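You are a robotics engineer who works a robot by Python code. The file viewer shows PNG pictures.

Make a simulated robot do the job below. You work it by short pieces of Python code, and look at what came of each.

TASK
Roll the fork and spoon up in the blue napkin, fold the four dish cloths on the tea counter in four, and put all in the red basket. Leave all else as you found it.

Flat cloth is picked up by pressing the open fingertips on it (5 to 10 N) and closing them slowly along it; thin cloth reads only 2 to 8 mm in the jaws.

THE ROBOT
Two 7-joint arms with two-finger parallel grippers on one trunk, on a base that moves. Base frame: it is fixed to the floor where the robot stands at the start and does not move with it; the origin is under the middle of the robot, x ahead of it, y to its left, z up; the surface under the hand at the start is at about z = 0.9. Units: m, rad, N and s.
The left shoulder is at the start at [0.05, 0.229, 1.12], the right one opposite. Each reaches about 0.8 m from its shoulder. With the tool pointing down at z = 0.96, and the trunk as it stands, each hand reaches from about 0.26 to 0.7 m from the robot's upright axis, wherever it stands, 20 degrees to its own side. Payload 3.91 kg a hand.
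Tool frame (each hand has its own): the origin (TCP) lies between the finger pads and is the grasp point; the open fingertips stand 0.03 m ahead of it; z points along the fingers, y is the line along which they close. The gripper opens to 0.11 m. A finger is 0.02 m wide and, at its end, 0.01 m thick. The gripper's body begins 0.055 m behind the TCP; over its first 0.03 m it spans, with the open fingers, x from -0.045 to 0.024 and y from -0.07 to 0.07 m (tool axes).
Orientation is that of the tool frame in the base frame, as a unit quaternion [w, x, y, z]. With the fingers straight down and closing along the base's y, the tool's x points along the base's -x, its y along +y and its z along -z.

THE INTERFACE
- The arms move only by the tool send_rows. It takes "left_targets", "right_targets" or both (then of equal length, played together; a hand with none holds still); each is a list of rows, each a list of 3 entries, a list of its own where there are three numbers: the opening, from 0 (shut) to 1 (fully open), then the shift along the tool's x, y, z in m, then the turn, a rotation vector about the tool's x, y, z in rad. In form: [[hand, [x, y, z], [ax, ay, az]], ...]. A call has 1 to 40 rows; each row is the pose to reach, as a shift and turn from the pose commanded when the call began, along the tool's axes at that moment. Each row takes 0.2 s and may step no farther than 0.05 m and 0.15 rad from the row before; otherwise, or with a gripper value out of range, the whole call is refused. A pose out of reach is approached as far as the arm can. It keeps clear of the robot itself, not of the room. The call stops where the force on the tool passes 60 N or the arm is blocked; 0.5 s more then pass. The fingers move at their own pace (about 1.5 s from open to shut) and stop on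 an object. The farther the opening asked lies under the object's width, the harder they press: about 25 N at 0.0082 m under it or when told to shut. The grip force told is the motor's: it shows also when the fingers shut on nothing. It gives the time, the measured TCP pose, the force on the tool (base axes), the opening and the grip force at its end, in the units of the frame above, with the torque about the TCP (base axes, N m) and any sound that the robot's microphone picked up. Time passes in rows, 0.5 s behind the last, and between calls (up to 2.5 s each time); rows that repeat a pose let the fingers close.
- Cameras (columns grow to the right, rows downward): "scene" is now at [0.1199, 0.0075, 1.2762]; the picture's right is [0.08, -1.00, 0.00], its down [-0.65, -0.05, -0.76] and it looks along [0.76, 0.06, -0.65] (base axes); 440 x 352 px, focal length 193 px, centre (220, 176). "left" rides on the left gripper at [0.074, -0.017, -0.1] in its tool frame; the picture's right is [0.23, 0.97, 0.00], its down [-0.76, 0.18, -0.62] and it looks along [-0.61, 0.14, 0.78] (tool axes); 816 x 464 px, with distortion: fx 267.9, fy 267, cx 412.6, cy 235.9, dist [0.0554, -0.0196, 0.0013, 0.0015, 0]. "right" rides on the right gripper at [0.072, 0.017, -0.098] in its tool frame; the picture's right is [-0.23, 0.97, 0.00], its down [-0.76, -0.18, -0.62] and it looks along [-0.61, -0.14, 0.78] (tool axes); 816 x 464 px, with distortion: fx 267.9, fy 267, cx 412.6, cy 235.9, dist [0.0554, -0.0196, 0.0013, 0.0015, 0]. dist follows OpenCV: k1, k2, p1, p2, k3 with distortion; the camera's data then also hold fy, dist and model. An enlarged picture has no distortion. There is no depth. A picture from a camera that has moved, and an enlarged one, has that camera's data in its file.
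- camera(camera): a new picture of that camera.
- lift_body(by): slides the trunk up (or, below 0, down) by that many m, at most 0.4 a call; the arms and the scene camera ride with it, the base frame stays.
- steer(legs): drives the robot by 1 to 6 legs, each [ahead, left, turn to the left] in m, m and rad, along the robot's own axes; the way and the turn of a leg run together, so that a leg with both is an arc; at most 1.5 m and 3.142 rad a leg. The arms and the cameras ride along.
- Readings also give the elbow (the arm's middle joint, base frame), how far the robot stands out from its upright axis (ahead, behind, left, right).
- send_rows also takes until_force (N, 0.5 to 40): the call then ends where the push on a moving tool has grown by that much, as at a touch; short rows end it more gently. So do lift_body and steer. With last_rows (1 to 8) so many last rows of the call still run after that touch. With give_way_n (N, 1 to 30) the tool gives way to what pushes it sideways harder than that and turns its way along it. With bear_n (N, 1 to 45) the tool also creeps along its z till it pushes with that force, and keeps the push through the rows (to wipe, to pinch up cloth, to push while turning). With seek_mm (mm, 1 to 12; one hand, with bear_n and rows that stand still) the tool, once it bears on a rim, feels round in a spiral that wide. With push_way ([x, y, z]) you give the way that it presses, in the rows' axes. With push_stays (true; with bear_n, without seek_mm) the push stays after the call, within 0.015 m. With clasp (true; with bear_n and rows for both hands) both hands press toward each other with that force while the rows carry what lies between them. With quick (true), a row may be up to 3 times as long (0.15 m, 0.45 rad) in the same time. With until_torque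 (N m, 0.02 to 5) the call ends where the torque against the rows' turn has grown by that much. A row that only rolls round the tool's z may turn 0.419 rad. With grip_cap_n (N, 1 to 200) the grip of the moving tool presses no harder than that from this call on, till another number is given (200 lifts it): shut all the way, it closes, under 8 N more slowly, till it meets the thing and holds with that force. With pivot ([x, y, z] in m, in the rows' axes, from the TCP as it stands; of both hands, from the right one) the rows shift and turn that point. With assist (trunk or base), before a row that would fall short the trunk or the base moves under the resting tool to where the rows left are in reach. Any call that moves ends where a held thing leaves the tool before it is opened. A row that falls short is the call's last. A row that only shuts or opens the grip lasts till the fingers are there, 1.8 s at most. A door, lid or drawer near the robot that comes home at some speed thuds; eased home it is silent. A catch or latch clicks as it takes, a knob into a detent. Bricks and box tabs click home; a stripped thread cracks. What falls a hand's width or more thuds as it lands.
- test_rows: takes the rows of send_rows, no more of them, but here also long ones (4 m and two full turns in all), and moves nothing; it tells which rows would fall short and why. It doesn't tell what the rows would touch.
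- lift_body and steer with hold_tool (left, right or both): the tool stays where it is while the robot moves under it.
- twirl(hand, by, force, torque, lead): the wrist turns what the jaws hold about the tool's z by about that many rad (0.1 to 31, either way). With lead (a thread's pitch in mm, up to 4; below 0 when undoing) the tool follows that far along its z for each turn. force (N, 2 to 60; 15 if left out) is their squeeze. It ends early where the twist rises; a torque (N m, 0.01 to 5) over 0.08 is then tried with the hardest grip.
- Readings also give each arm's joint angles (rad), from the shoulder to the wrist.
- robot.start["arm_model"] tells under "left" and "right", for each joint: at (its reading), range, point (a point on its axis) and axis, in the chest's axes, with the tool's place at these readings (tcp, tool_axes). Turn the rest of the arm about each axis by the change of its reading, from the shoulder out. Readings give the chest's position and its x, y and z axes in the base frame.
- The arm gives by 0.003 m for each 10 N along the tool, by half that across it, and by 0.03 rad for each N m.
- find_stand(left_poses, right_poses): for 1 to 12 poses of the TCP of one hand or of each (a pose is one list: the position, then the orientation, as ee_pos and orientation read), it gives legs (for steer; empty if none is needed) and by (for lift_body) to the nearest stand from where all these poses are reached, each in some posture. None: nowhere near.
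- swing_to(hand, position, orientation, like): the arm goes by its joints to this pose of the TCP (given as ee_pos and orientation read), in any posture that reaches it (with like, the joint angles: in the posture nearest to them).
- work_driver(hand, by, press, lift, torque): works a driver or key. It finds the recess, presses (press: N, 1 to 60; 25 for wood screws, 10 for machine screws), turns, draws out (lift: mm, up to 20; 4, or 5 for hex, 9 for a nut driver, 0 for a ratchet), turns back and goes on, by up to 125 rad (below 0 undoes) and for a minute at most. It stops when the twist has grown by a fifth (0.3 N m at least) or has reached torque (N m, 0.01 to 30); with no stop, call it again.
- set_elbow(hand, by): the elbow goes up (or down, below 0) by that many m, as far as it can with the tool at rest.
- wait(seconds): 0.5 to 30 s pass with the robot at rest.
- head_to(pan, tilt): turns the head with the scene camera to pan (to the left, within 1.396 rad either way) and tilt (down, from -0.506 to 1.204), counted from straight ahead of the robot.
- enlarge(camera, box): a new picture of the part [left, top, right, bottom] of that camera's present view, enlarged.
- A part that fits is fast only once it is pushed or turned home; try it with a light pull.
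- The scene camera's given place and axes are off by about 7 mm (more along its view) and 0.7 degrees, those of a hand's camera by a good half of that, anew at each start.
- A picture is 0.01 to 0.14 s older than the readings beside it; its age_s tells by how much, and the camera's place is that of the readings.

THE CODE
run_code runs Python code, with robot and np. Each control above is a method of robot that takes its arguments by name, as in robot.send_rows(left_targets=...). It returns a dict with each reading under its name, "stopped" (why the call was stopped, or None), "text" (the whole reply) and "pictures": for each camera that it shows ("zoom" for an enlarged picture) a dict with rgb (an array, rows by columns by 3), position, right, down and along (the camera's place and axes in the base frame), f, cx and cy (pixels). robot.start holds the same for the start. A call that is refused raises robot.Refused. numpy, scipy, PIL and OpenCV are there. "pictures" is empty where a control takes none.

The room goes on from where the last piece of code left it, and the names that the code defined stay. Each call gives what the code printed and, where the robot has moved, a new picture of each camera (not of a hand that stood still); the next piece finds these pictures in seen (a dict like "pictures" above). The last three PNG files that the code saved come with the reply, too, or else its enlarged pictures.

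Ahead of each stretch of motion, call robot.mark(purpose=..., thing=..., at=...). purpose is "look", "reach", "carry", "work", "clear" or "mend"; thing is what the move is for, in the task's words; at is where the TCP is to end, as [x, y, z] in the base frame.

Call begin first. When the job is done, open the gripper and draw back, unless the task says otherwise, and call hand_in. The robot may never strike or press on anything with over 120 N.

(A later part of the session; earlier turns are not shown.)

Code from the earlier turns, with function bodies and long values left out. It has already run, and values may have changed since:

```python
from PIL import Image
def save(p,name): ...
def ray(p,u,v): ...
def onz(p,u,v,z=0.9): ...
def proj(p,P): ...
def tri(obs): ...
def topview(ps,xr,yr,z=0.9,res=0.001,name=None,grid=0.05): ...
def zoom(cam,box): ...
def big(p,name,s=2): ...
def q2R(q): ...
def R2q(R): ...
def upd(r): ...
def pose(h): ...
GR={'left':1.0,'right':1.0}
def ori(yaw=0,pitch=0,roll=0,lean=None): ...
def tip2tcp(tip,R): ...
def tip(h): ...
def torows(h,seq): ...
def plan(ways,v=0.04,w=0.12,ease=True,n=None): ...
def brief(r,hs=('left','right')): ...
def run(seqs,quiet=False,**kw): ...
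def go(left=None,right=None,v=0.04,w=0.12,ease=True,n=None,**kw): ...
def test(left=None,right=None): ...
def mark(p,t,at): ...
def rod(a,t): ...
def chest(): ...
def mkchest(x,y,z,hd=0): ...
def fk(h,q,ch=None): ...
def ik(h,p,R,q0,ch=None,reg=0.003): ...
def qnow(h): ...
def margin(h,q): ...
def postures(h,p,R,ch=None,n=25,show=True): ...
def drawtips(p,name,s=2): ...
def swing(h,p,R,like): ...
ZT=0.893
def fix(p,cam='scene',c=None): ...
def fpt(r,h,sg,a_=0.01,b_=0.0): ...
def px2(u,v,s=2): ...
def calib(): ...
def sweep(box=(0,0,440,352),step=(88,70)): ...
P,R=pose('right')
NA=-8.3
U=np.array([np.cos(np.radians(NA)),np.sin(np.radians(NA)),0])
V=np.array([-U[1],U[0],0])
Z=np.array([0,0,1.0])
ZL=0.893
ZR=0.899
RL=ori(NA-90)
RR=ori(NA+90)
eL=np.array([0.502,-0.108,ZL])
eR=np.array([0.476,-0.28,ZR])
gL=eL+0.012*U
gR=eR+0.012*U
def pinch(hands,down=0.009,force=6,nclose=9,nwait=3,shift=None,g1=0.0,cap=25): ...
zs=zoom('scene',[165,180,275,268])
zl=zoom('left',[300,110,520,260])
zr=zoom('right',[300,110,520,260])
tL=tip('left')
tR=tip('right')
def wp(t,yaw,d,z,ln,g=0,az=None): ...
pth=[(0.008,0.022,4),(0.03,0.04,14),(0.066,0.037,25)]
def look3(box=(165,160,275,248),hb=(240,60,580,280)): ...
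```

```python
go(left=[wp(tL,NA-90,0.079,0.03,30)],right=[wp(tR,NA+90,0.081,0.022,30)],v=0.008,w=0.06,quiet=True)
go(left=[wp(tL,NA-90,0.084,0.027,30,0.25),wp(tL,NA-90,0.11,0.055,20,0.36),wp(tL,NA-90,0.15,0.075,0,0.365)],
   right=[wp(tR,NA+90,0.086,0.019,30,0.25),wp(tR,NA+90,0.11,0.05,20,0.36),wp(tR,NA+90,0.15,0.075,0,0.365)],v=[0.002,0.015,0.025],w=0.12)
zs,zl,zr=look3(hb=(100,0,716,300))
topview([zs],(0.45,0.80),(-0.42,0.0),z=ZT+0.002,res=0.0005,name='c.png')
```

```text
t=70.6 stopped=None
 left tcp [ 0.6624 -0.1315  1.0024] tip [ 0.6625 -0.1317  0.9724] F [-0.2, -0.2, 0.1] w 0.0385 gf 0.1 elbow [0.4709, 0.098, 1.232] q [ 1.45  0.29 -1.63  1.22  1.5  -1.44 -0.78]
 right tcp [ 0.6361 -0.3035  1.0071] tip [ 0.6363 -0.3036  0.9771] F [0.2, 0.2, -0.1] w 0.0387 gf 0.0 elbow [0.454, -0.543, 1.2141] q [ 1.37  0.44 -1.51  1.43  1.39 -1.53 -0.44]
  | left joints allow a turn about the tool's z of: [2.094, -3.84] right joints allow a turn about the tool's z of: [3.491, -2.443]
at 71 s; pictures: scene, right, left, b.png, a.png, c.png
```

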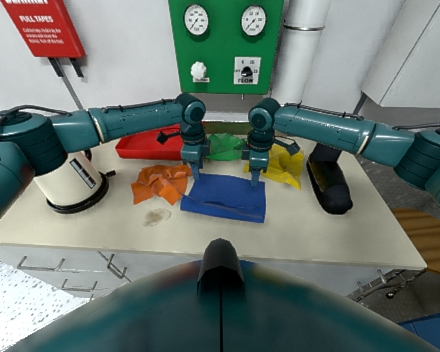

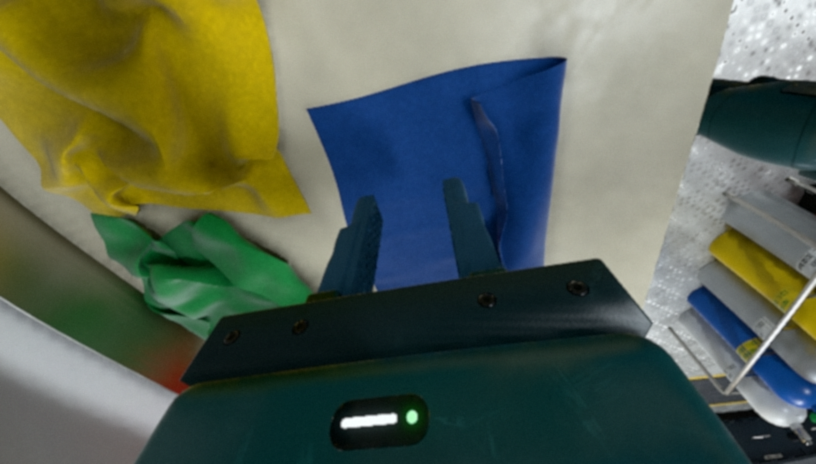

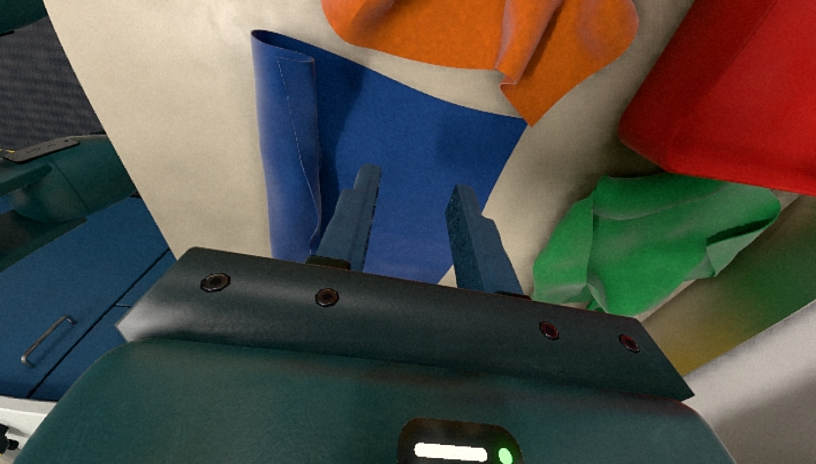

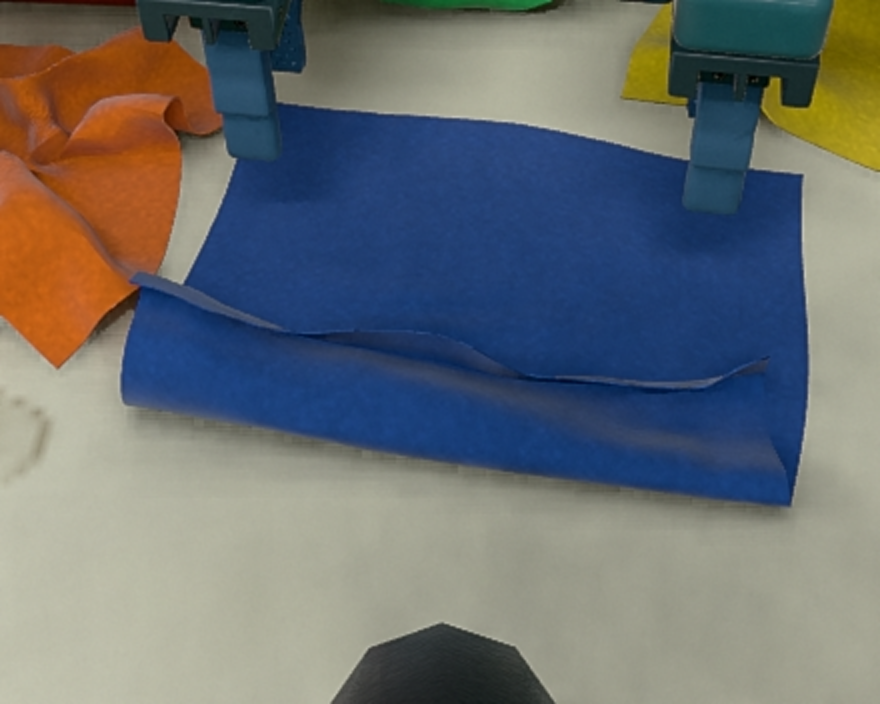

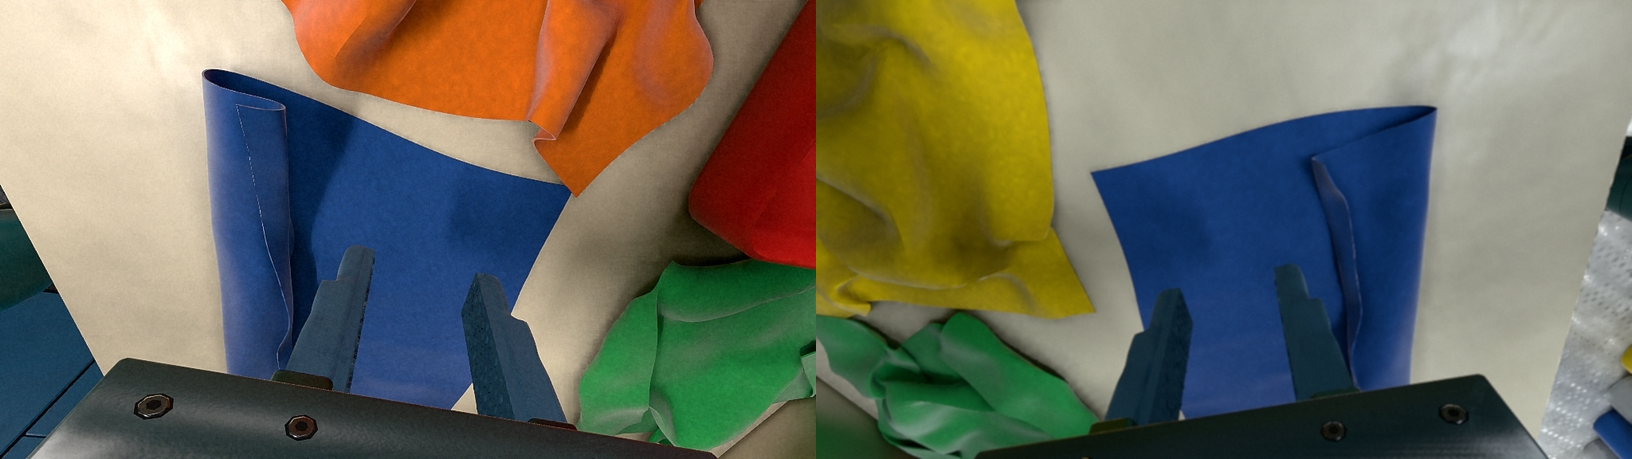

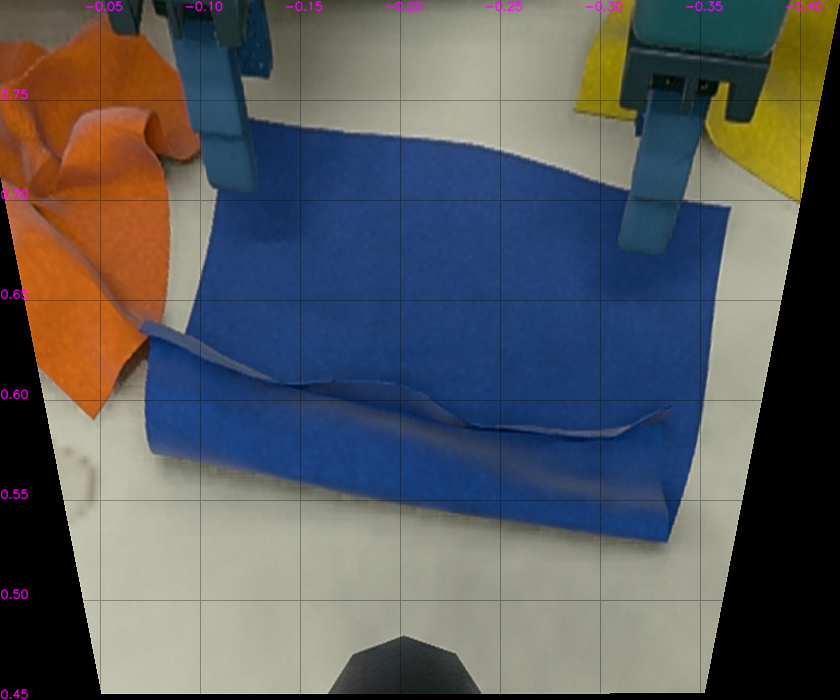

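```python
eL=np.array([0.7355,-0.145,ZL]); eR=np.array([0.7045,-0.315,ZR])
gL=eL-0.005*U; gR=eR-0.005*U
for sl in (0,8,15):
    RL2=ori(NA-90,sl); RR2=ori(NA+90,sl)
    print(sl); test(left=[(tip2tcp(gL+0.02*Z,RL2),RL2,0.2),(tip2tcp(gL,RL2),RL2,0.2)],right=[(tip2tcp(gR+0.02*Z,RR2),RR2,0.2),(tip2tcp(gR,RR2),RR2,0.2)])
    print(ik('left',tip2tcp(gL,RL2),RL2,qnow('left'))[0].round(2),ik('right',tip2tcp(gR,RR2),RR2,qnow('right'))[0].round(2))
```

```text
0
every row is in reach
[ 1.31 -0.1  -1.63  0.38  1.5  -1.32 -1.22] [ 1.28  0.26 -1.54  0.94  1.36 -1.37 -0.73]
8
every row is in reach
[ 1.3  -0.02 -1.56  0.45  1.57 -1.29 -1.27] [ 1.24  0.34 -1.47  1.01  1.41 -1.29 -0.77]
15
every row is in reach
[ 1.27  0.03 -1.49  0.47  1.63 -1.27 -1.34] [ 1.2   0.41 -1.42  1.05  1.47 -1.23 -0.83]
at 71 s; pictures: scene
```

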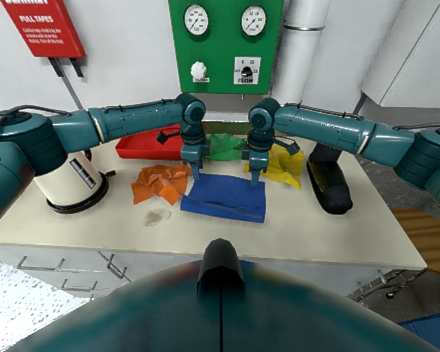

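```python
mark('reach','blue napkin',tip2tcp(gR,RR))
g=0.026/0.11
go(left=[(tip2tcp(gL+0.04*Z-0.01*U,RL),RL,g),(tip2tcp(gL+0.010*Z,RL),RL,g)],right=[(tip2tcp(gR+0.04*Z-0.01*U,RR),RR,g),(tip2tcp(gR+0.009*Z,RR),RR,g)],v=0.025)
zl0=zoom('left',[300,110,520,260]); zr0=zoom('right',[300,110,520,260])
mark('work','blue napkin',tip2tcp(gR,RR))
r=pinch(['left','right'],down=0.006,nclose=6,nwait=2,shift={'left':-0.008*U,'right':-0.008*U})
zl=zoom('left',[300,110,520,260]); zr=zoom('right',[300,110,520,260])
Image.fromarray(np.vstack([np.hstack([zl0['rgb'],zr0['rgb']]),np.hstack([zl['rgb'],zr['rgb']])])).save('a.png')
```

```text
t=72.2 stopped=None
 left tcp [ 0.731  -0.1436  0.9329] tip [ 0.7309 -0.1434  0.9029] F [-0.1, -0.3, 0.1] w 0.0256 gf 0.1 elbow [0.4679, -0.018, 1.193] q [ 1.32 -0.09 -1.6   0.41  1.48 -1.35 -1.2 ]
 right tcp [ 0.6995 -0.3142  0.9366] tip [ 0.6994 -0.3142  0.9066] F [0.0, 0.2, 0.3] w 0.0256 gf 0.0 elbow [0.4631, -0.49, 1.1829] q [ 1.28  0.26 -1.51  0.96  1.35 -1.4  -0.73]
  | left joints allow a turn about the tool's z of: [1.745, -4.189] right joints allow a turn about the tool's z of: [3.84, -2.269]
t=74.8 stopped=None
 left tcp [ 0.7225 -0.143   0.9246] tip [ 0.7225 -0.1429  0.8946] F [0.3, -0.3, 5.7] w 0.0018 gf 25.2 elbow [0.469, -0.0031, 1.1879] q [ 1.31 -0.04 -1.61  0.52  1.46 -1.34 -1.14]
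 right tcp [ 0.6913 -0.3129  0.9302] tip [ 0.6912 -0.3126  0.9002] F [1.1, 0.3, 5.6] w 0.0021 gf 7.1 elbow [0.4602, -0.4949, 1.178] q [ 1.26  0.28 -1.51  1.    1.34 -1.39 -0.71]
  | left joints allow a turn about the tool's z of: [1.745, -4.189] right joints allow a turn about the tool's z of: [3.84, -2.269]
at 75 s; pictures: scene, right, left, a.png
```

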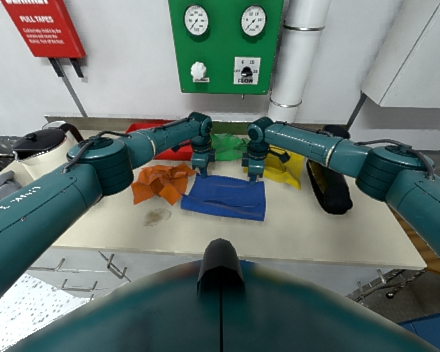

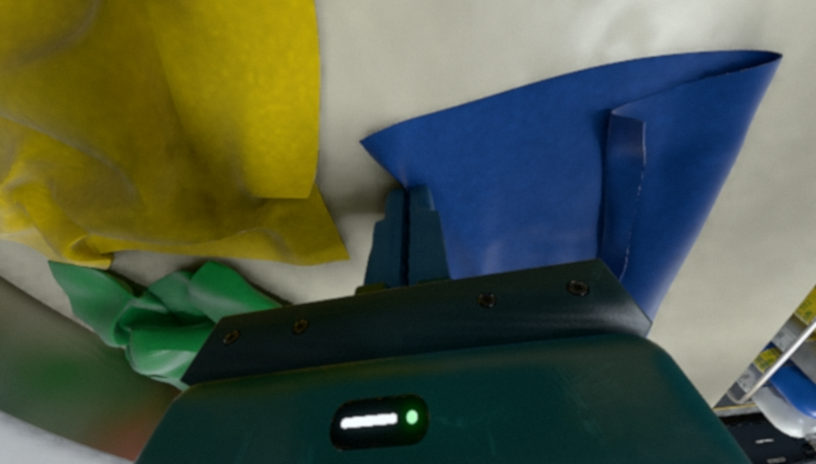

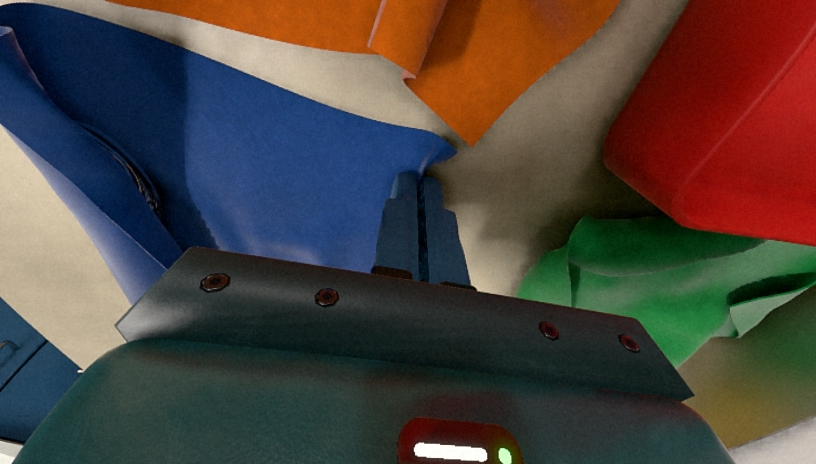

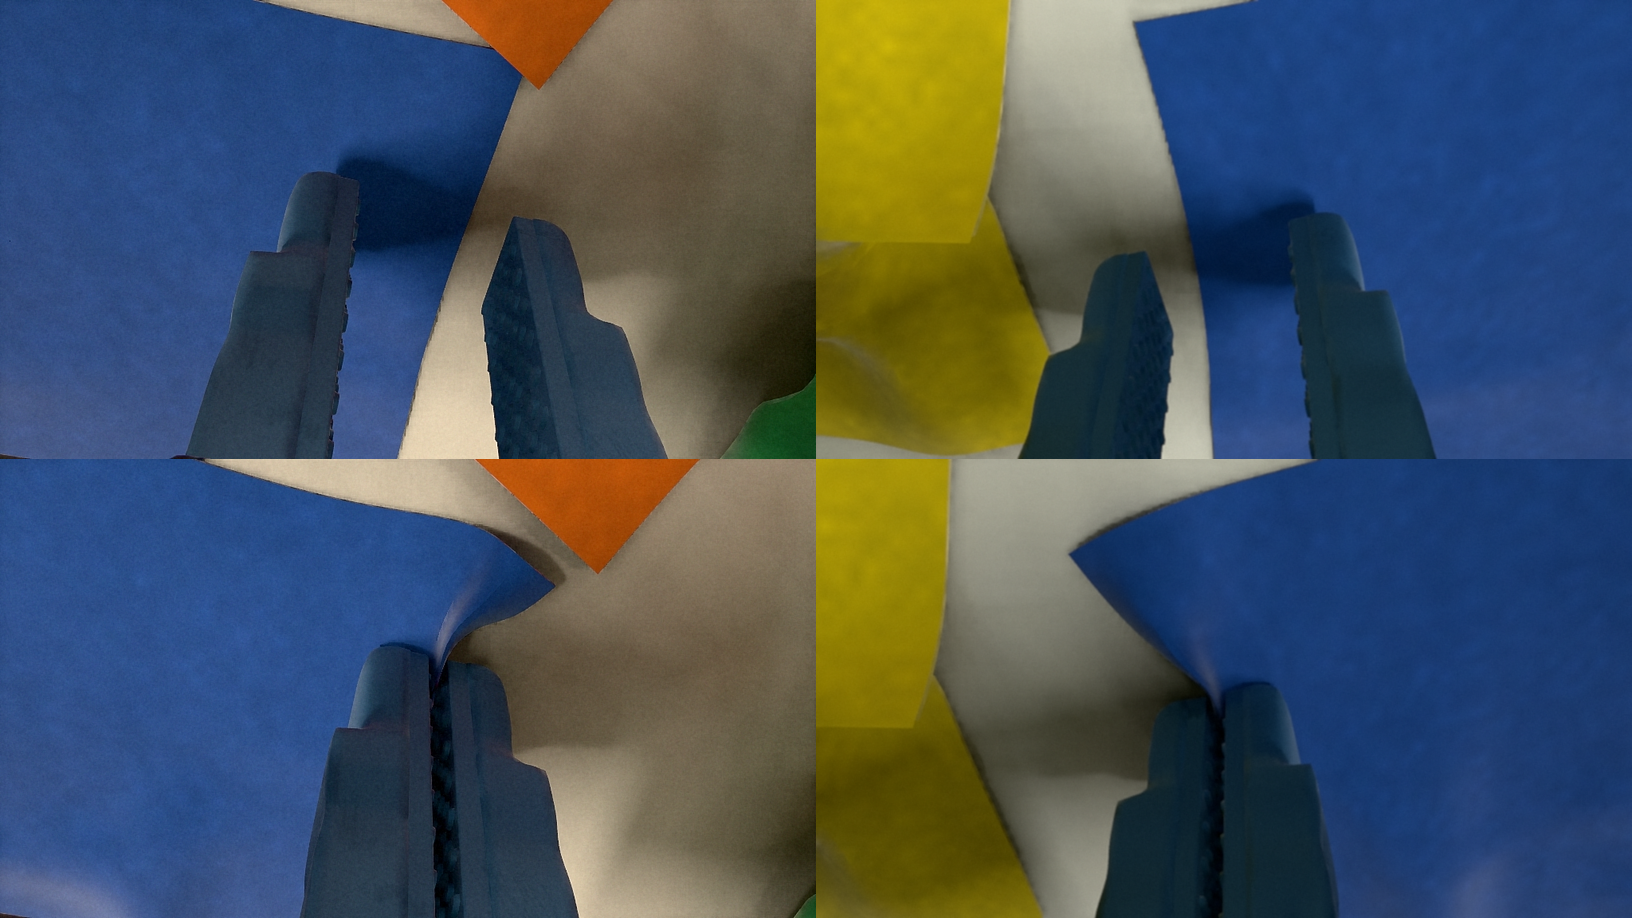

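```python
tL=tip('left'); tR=tip('right')
pth=[(-0.012,0.035,3),(-0.06,0.083,12),(-0.12,0.098,22),(-0.168,0.07,30),(-0.188,0.045,33)]
mark('work','blue napkin',wp(tR,NA+90,*pth[-1],az=NA)[0])
go(left=[wp(tL,NA-90,*a_,az=NA) for a_ in pth],right=[wp(tR,NA+90,*a_,az=NA) for a_ in pth],v=0.02,w=0.08)
zs,zl,zr=look3(hb=(200,0,616,260))
```

```text
t=78.2 stopped=None
 left tcp [ 0.5199 -0.1136  0.9613] tip [ 0.5361 -0.1159  0.9362] F [-0.3, -0.1, 0.0] w 0.0018 gf 25.1 elbow [0.423, 0.193, 1.191] q [ 1.29  0.62 -1.85  2.19  0.53 -1.36  0.06]
 right tcp [ 0.4887 -0.2824  0.9669] tip [ 0.5047 -0.2848  0.9417] F [1.6, 1.5, 1.3] w 0.0021 gf 7.9 elbow [0.432, -0.561, 1.1671] q [ 1.22  0.5  -1.78  2.22  0.56 -1.68  0.36]
  | left joints allow a turn about the tool's z of: [3.665, -4.189] right joints allow a turn about the tool's z of: [3.84, -4.014]
at 78 s; pictures: scene, right, left, b.png, a.png
```

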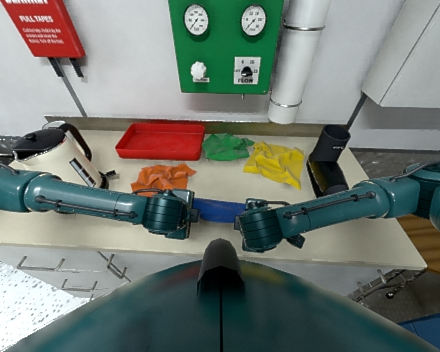

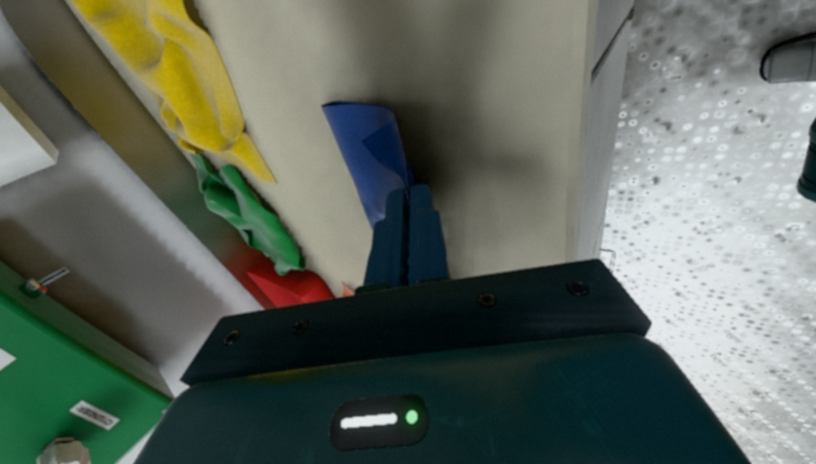

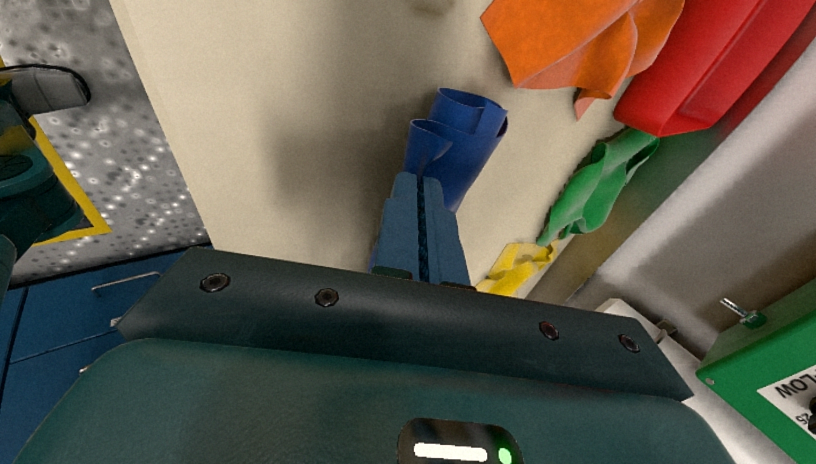

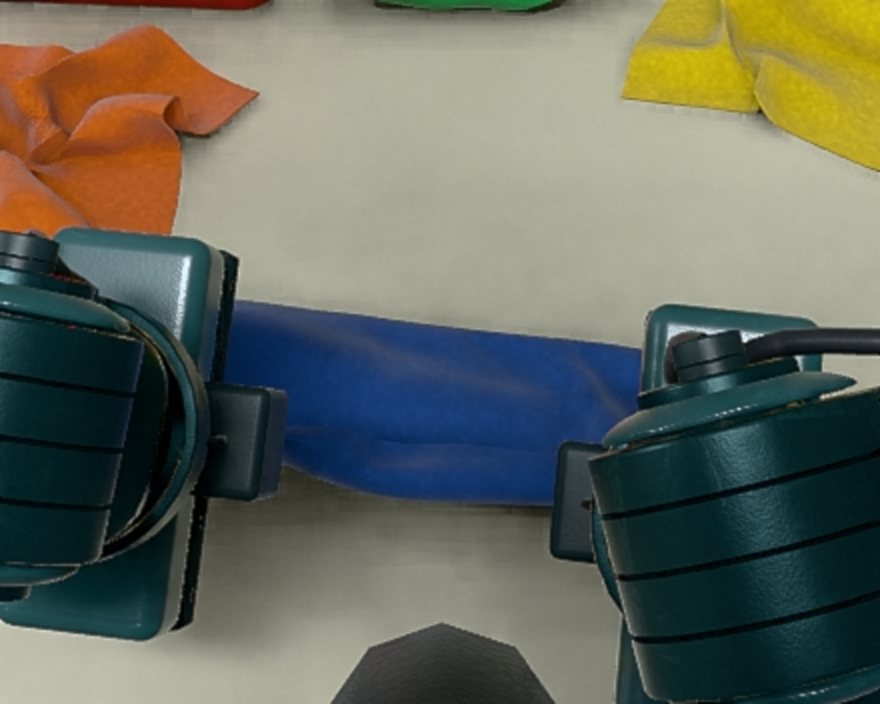

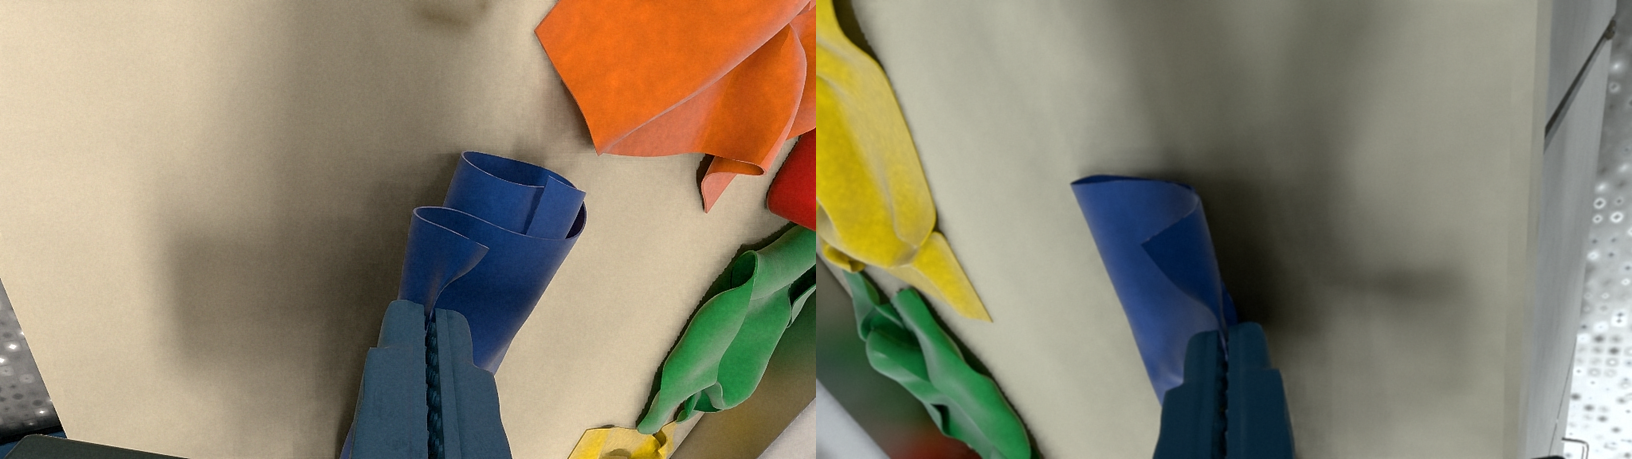

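```python
go(left=[wp(tL,NA-90,-0.215,0.027,35,az=NA)],right=[wp(tR,NA+90,-0.215,0.022,35,az=NA)],v=0.01,w=0.08)
zs,zl,zr=look3(hb=(260,40,560,260))
```

```text
t=79.6 stopped=None
 left tcp [ 0.4929 -0.1093  0.9467] tip [ 0.5098 -0.1116  0.922 ] F [-0.3, 0.0, -0.1] w 0.0018 gf 25.2 elbow [0.4151, 0.1959, 1.1759] q [ 1.23  0.63 -1.9   2.25  0.4  -1.41  0.13]
 right tcp [ 0.4616 -0.2794  0.9467] tip [ 0.4788 -0.282   0.9222] F [1.7, 1.8, 1.5] w 0.0021 gf 7.3 elbow [0.4311, -0.549, 1.149] q [ 1.16  0.46 -1.88  2.26  0.42 -1.73  0.45]
  | left joints allow a turn about the tool's z of: [3.84, -4.189] right joints allow a turn about the tool's z of: [3.665, -4.189]
at 80 s; pictures: scene, right, left, b.png, a.png
```

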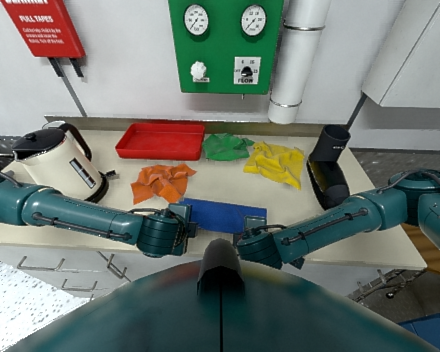

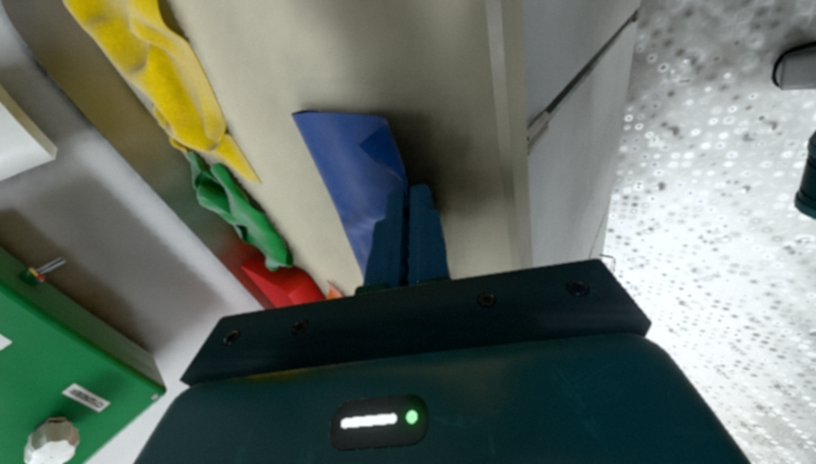

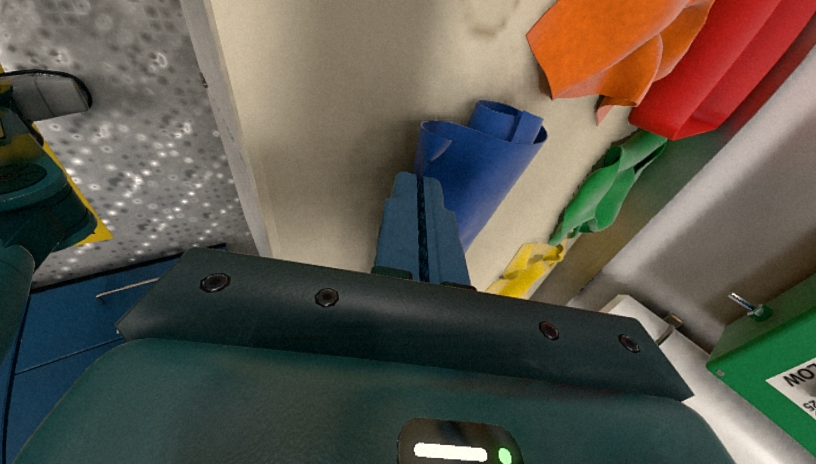

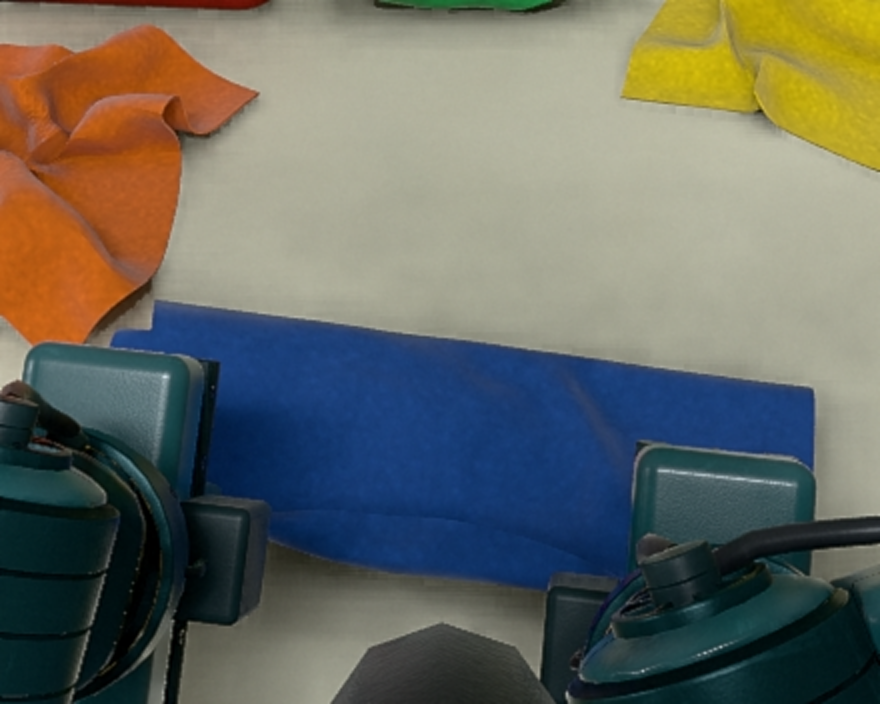

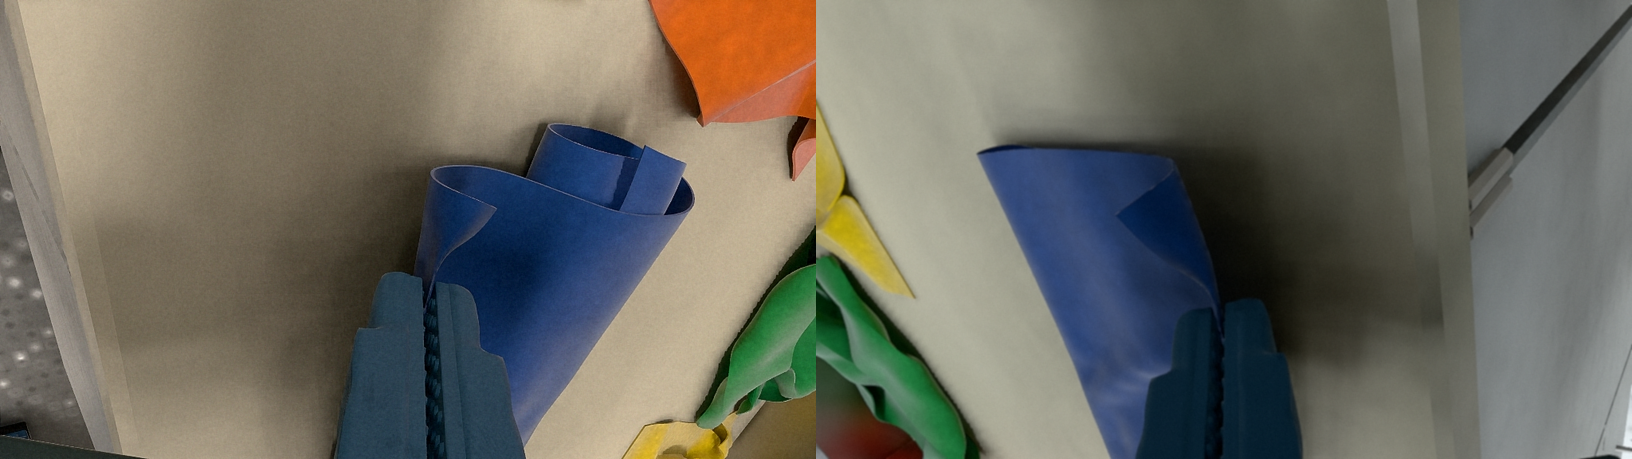

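```python
go(left=[wp(tL,NA-90,-0.235,0.016,38,az=NA)],right=[wp(tR,NA+90,-0.232,0.014,38,az=NA)],v=0.008,w=0.08,quiet=True)
zl0=zoom('left',(260,40,560,260)); zr0=zoom('right',(260,40,560,260))
mark('clear','blue napkin',wp(tR,NA+90,-0.19,0.09,10,az=NA)[0])
Rl_=ori(NA-90,lean=(NA,5)); Rr_=ori(NA+90,lean=(NA,5))
go(left=[wp(tL,NA-90,-0.238,0.018,38,0.15,az=NA),wp(tL,NA-90,-0.258,0.035,32,0.3,az=NA),(tip2tcp(tL-0.21*U+0.10*Z+0.04*V,Rl_),Rl_,0.5)],
   right=[wp(tR,NA+90,-0.235,0.016,38,0.15,az=NA),wp(tR,NA+90,-0.255,0.033,32,0.3,az=NA),(tip2tcp(tR-0.20*U+0.10*Z-0.03*V,Rr_),Rr_,0.6)],v=[0.0015,0.012,0.025],w=0.12)
zs,zl,zr=look3(hb=(150,0,666,300))
Image.fromarray(np.vstack([np.hstack([zl0['rgb'],zr0['rgb']]),np.hstack([zl['rgb'],zr['rgb']])])).save('a.png')
topview([zs],(0.43,0.70),(-0.42,0.0),z=ZT+0.012,res=0.0005,name='c.png')
```

```text
t=89.0 stopped=None
 left tcp [ 0.5173 -0.0723  1.0245] tip [ 0.52   -0.0728  0.9946] F [-0.5, 0.0, 0.0] w 0.0559 gf 0.1 elbow [0.4149, 0.2179, 1.2421] q [ 1.47  0.72 -1.64  2.06  1.35 -1.45 -0.36]
 right tcp [ 0.4867 -0.3126  1.031 ] tip [ 0.4891 -0.3129  1.0011] F [0.2, 0.7, 0.0] w 0.0660 gf 0.0 elbow [0.416, -0.6061, 1.1991] q [ 1.28  0.67 -1.43  2.14  1.27 -1.66  0.02]
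  | left joints allow a turn about the tool's z of: [2.618, -3.491] right joints allow a turn about the tool's z of: [3.142, -2.967]
at 89 s; pictures: scene, right, left, b.png, a.png, c.png
```

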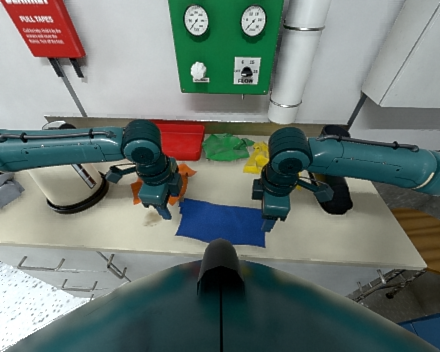

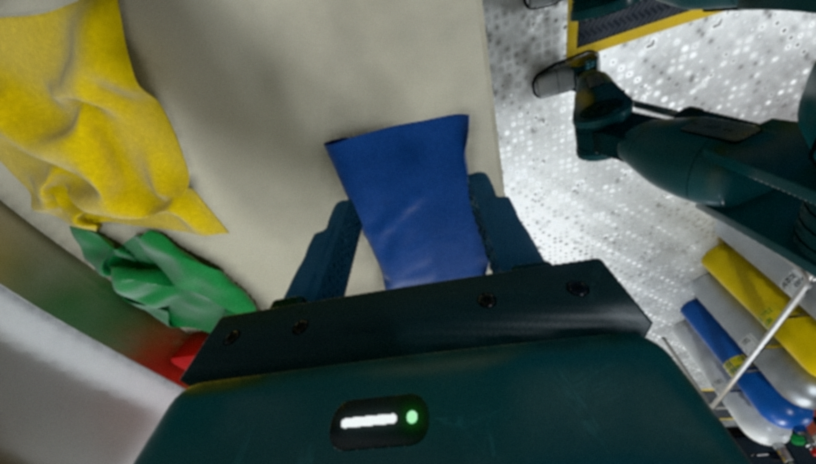

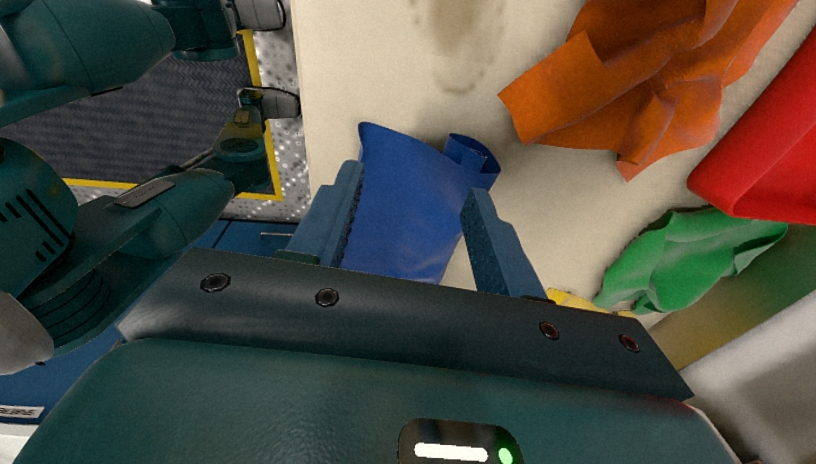

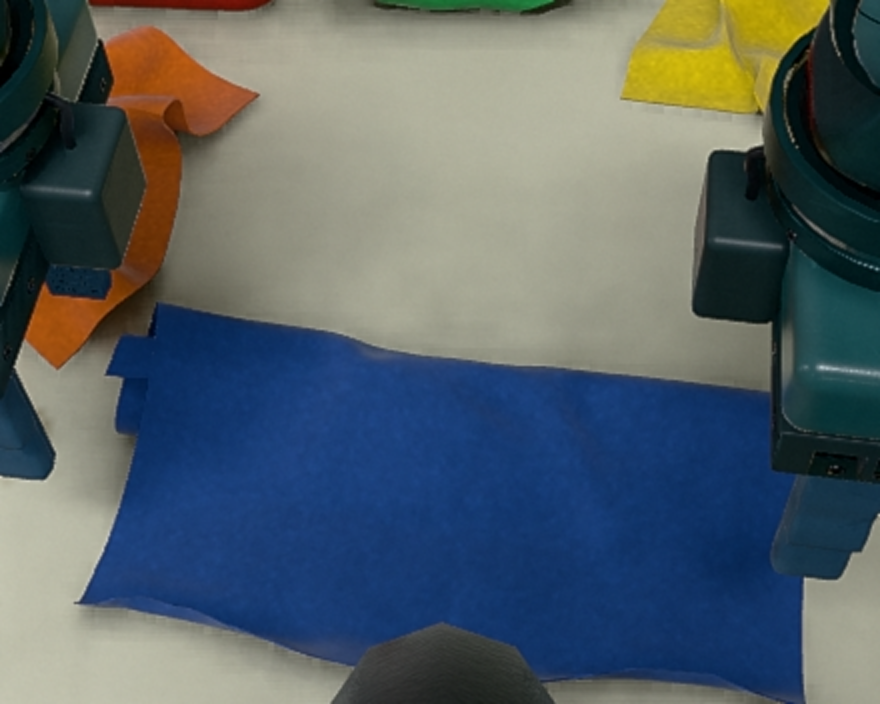

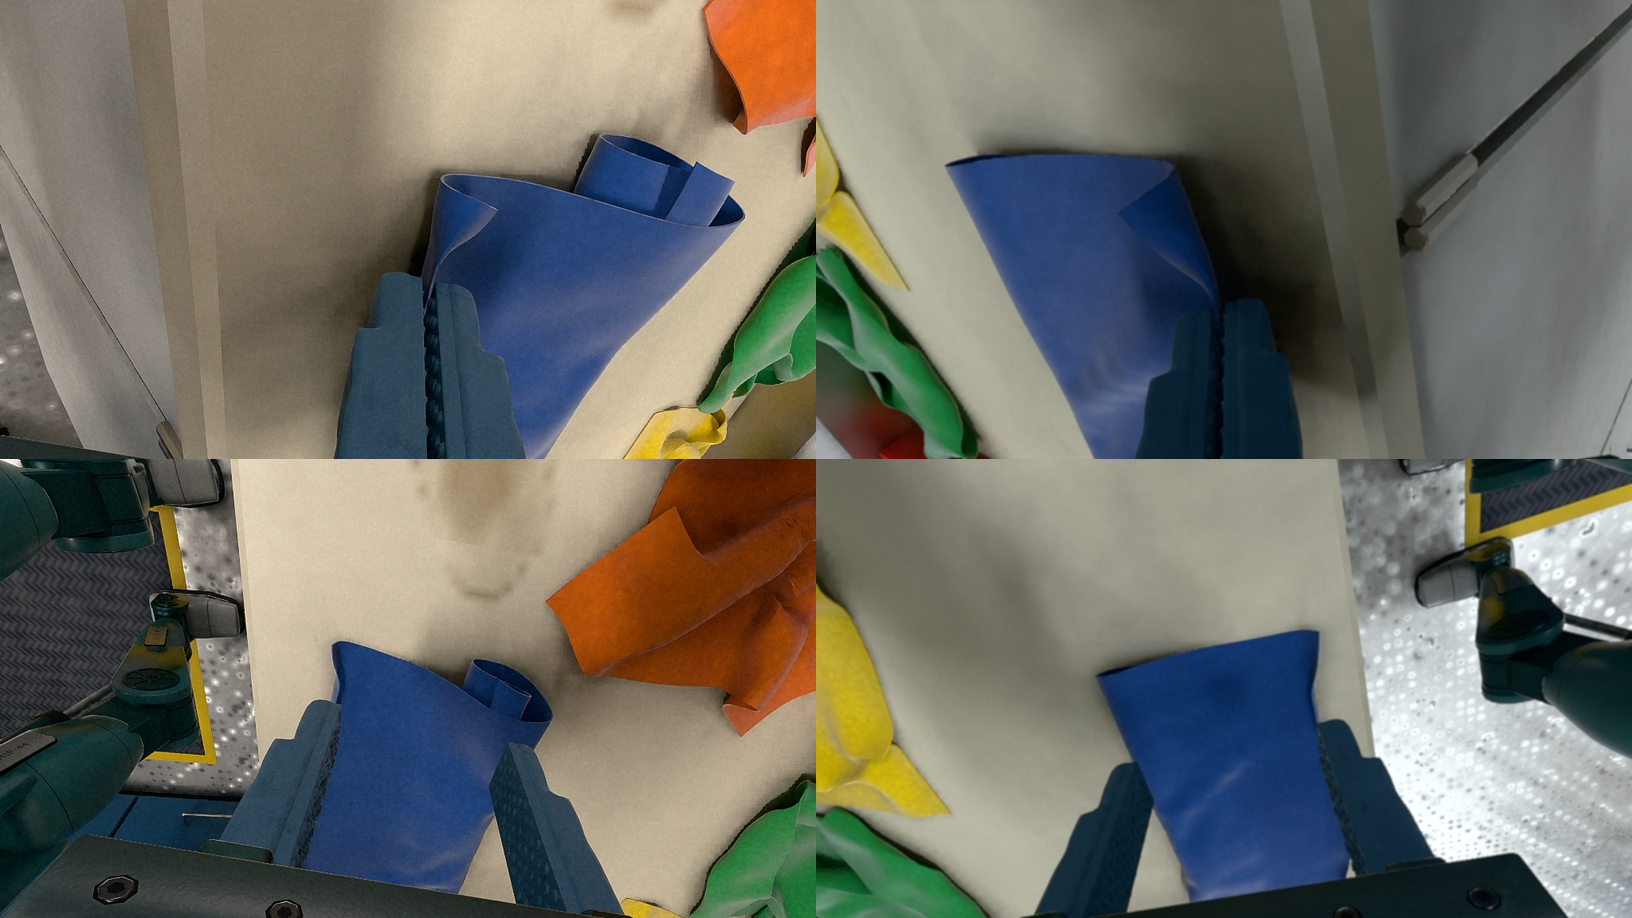

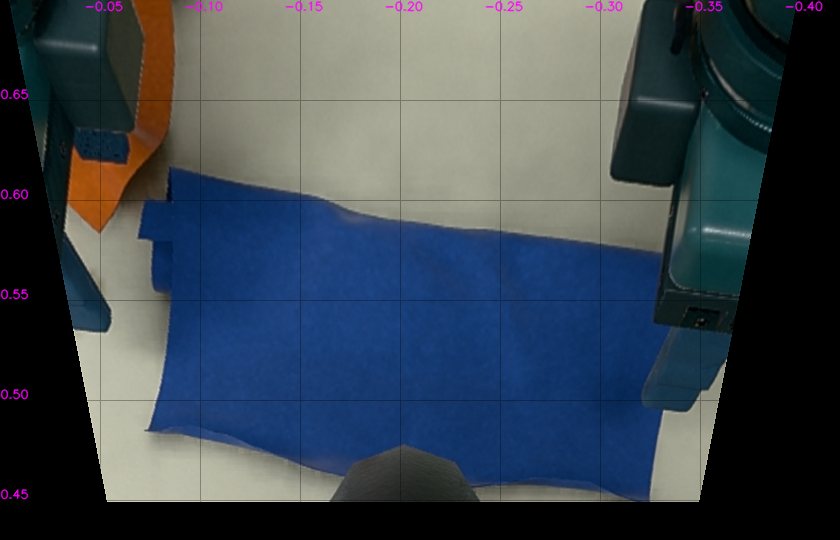

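```python
RB=ori(-8+90)
gB=np.array([0.556,-0.212,ZR+0.005])
mark('reach','blue napkin',tip2tcp(gB,RB))
g=0.086/0.11
go(left=[([0.53,0.0,1.04],None,0.4),([0.54,0.04,1.04],ori(-90),0.35),(None,None,None)],
   right=[(tip2tcp(gB+[-0.01,-0.02,0.075],RB),RB,g),(tip2tcp(gB+[0,0,0.04],RB),RB,g),(tip2tcp(gB,RB),RB,g)],v=[0.035,0.025,0.012])
zr0=zoom('right',(200,0,616,300))
mark('work','blue napkin',tip2tcp(gB,RB))
P,R=pose('right')
r=run({'right':[(P,R,g*(1-k/9)) for k in range(1,10)]+[(P,R,0)]},grip_cap_n=14)
zr=zoom('right',(200,0,616,300)); zs=zoom('scene',(165,170,275,258)); big(zs,'b.png')
Image.fromarray(np.hstack([zr0['rgb'],zr['rgb']])).save('a.png')
```

```text
t=91.0 stopped=None
 left tcp [0.5395 0.0396 1.0405] tip [0.5394 0.0397 1.0105] F [-0.3, -0.1, 0.2] w 0.0390 gf 0.1 elbow [0.3579, 0.2759, 1.2579] q [ 1.51  0.99 -1.63  1.96  1.5  -1.49 -0.59]
 right tcp [ 0.5562 -0.2127  0.9329] tip [ 0.5563 -0.2129  0.9029] F [0.4, 0.2, 0.4] w 0.0864 gf 0.0 elbow [0.452, -0.492, 1.1552] q [ 1.18  0.27 -1.54  1.54  1.19 -1.49 -0.16]
  | left joints allow a turn about the tool's z of: [2.269, -3.491] right joints allow a turn about the tool's z of: [3.665, -2.793]
t=96.2 stopped=None
 right tcp [ 0.5562 -0.2127  0.9332] tip [ 0.5563 -0.2129  0.9032] F [0.5, 0.2, 0.8] w 0.0106 gf 12.7 elbow [0.452, -0.492, 1.1552] q [ 1.18  0.27 -1.54  1.54  1.19 -1.49 -0.16]
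  | right joints allow a turn about the tool's z of: [3.665, -2.793]
at 96 s; pictures: scene, right, left, b.png, a.png
```

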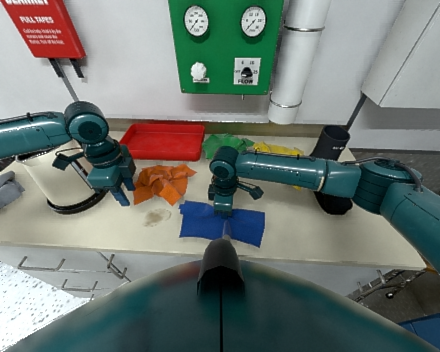

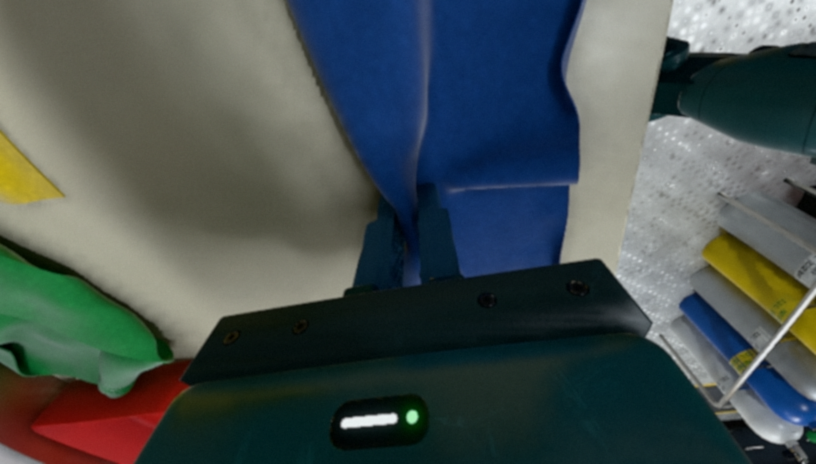

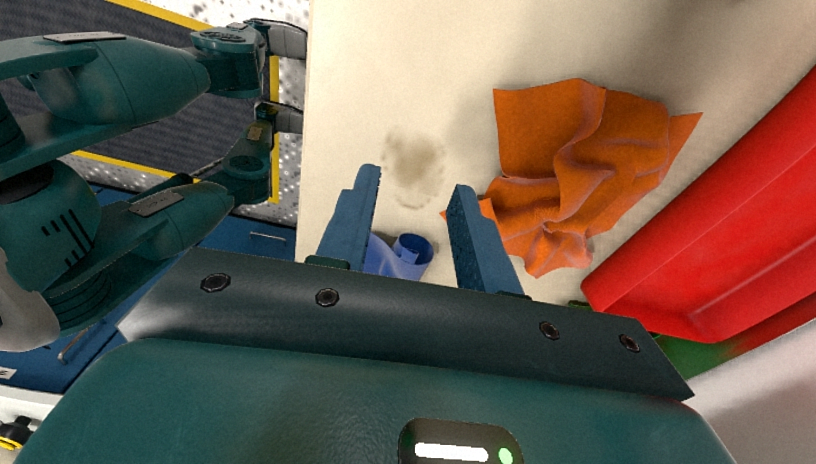

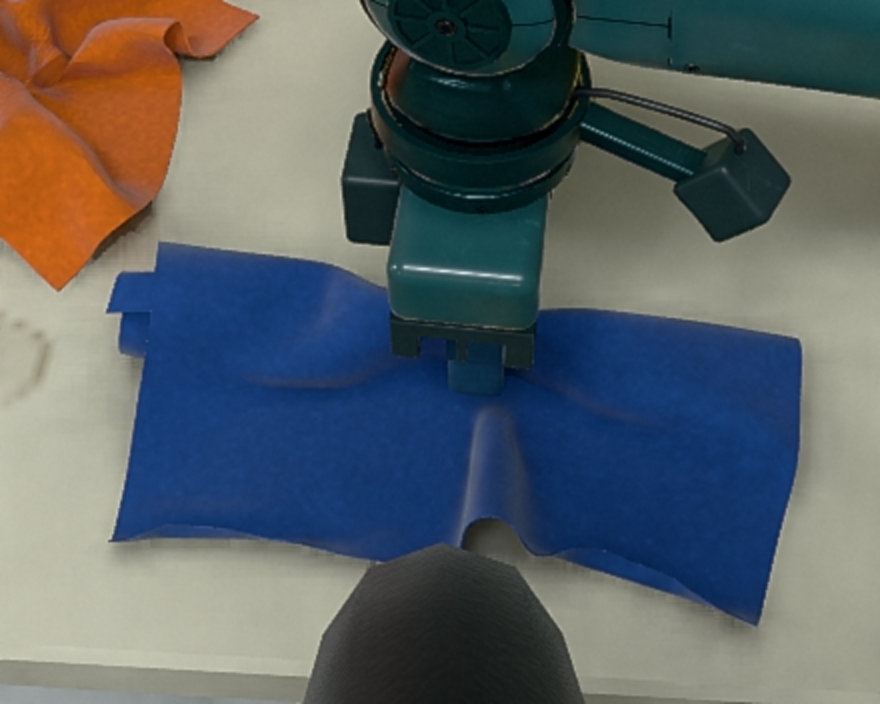

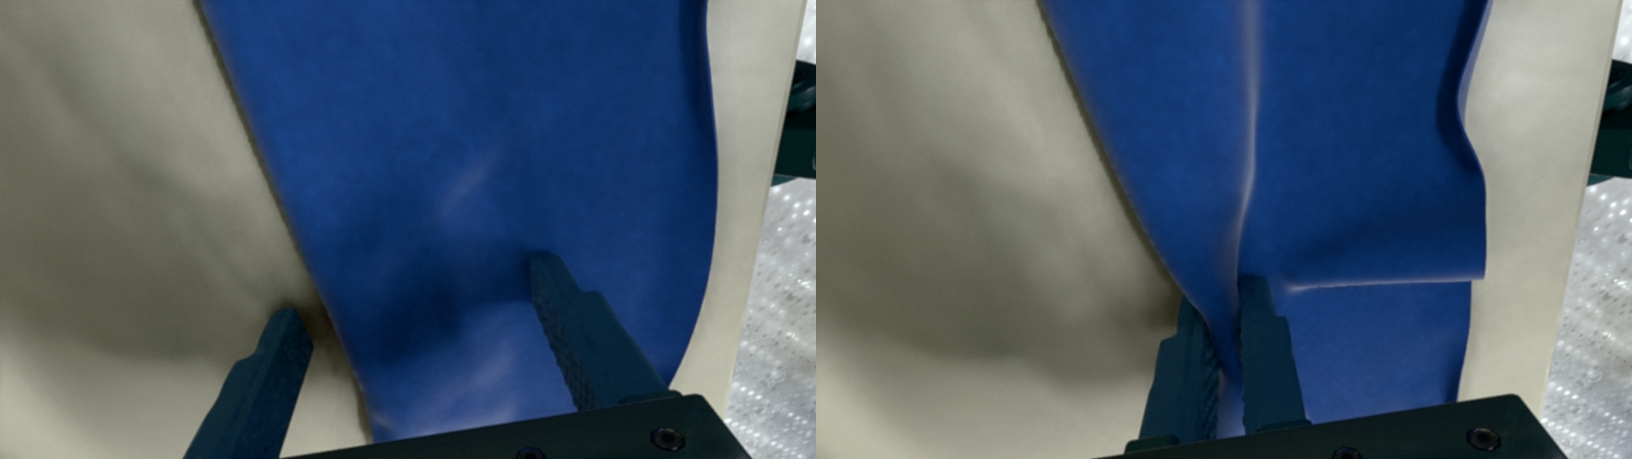

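```python
P,R=pose('right')
mark('work','blue napkin',P+[0,-0.03,0.105])
go(right=[(P+[-0.005,0,0.04],R,0),(P+[-0.01,-0.04,0.105],R,0)],v=[0.012,0.02])
zs=zoom('scene',(170,150,300,254)); big(zs,'b.png')
zl=zoom('left',(300,150,520,290)); big(zl,'a.png',1.2)
```

```text
t=98.3 stopped=None
 right tcp [ 0.5461 -0.2529  1.0382] tip [ 0.5463 -0.2531  1.0082] F [0.3, 0.3, -0.9] w 0.0103 gf 12.8 elbow [0.454, -0.5369, 1.204] q [ 1.34  0.42 -1.42  1.77  1.36 -1.67 -0.11]
  | right joints allow a turn about the tool's z of: [3.142, -2.793]
at 99 s; pictures: scene, right, b.png, a.png
```

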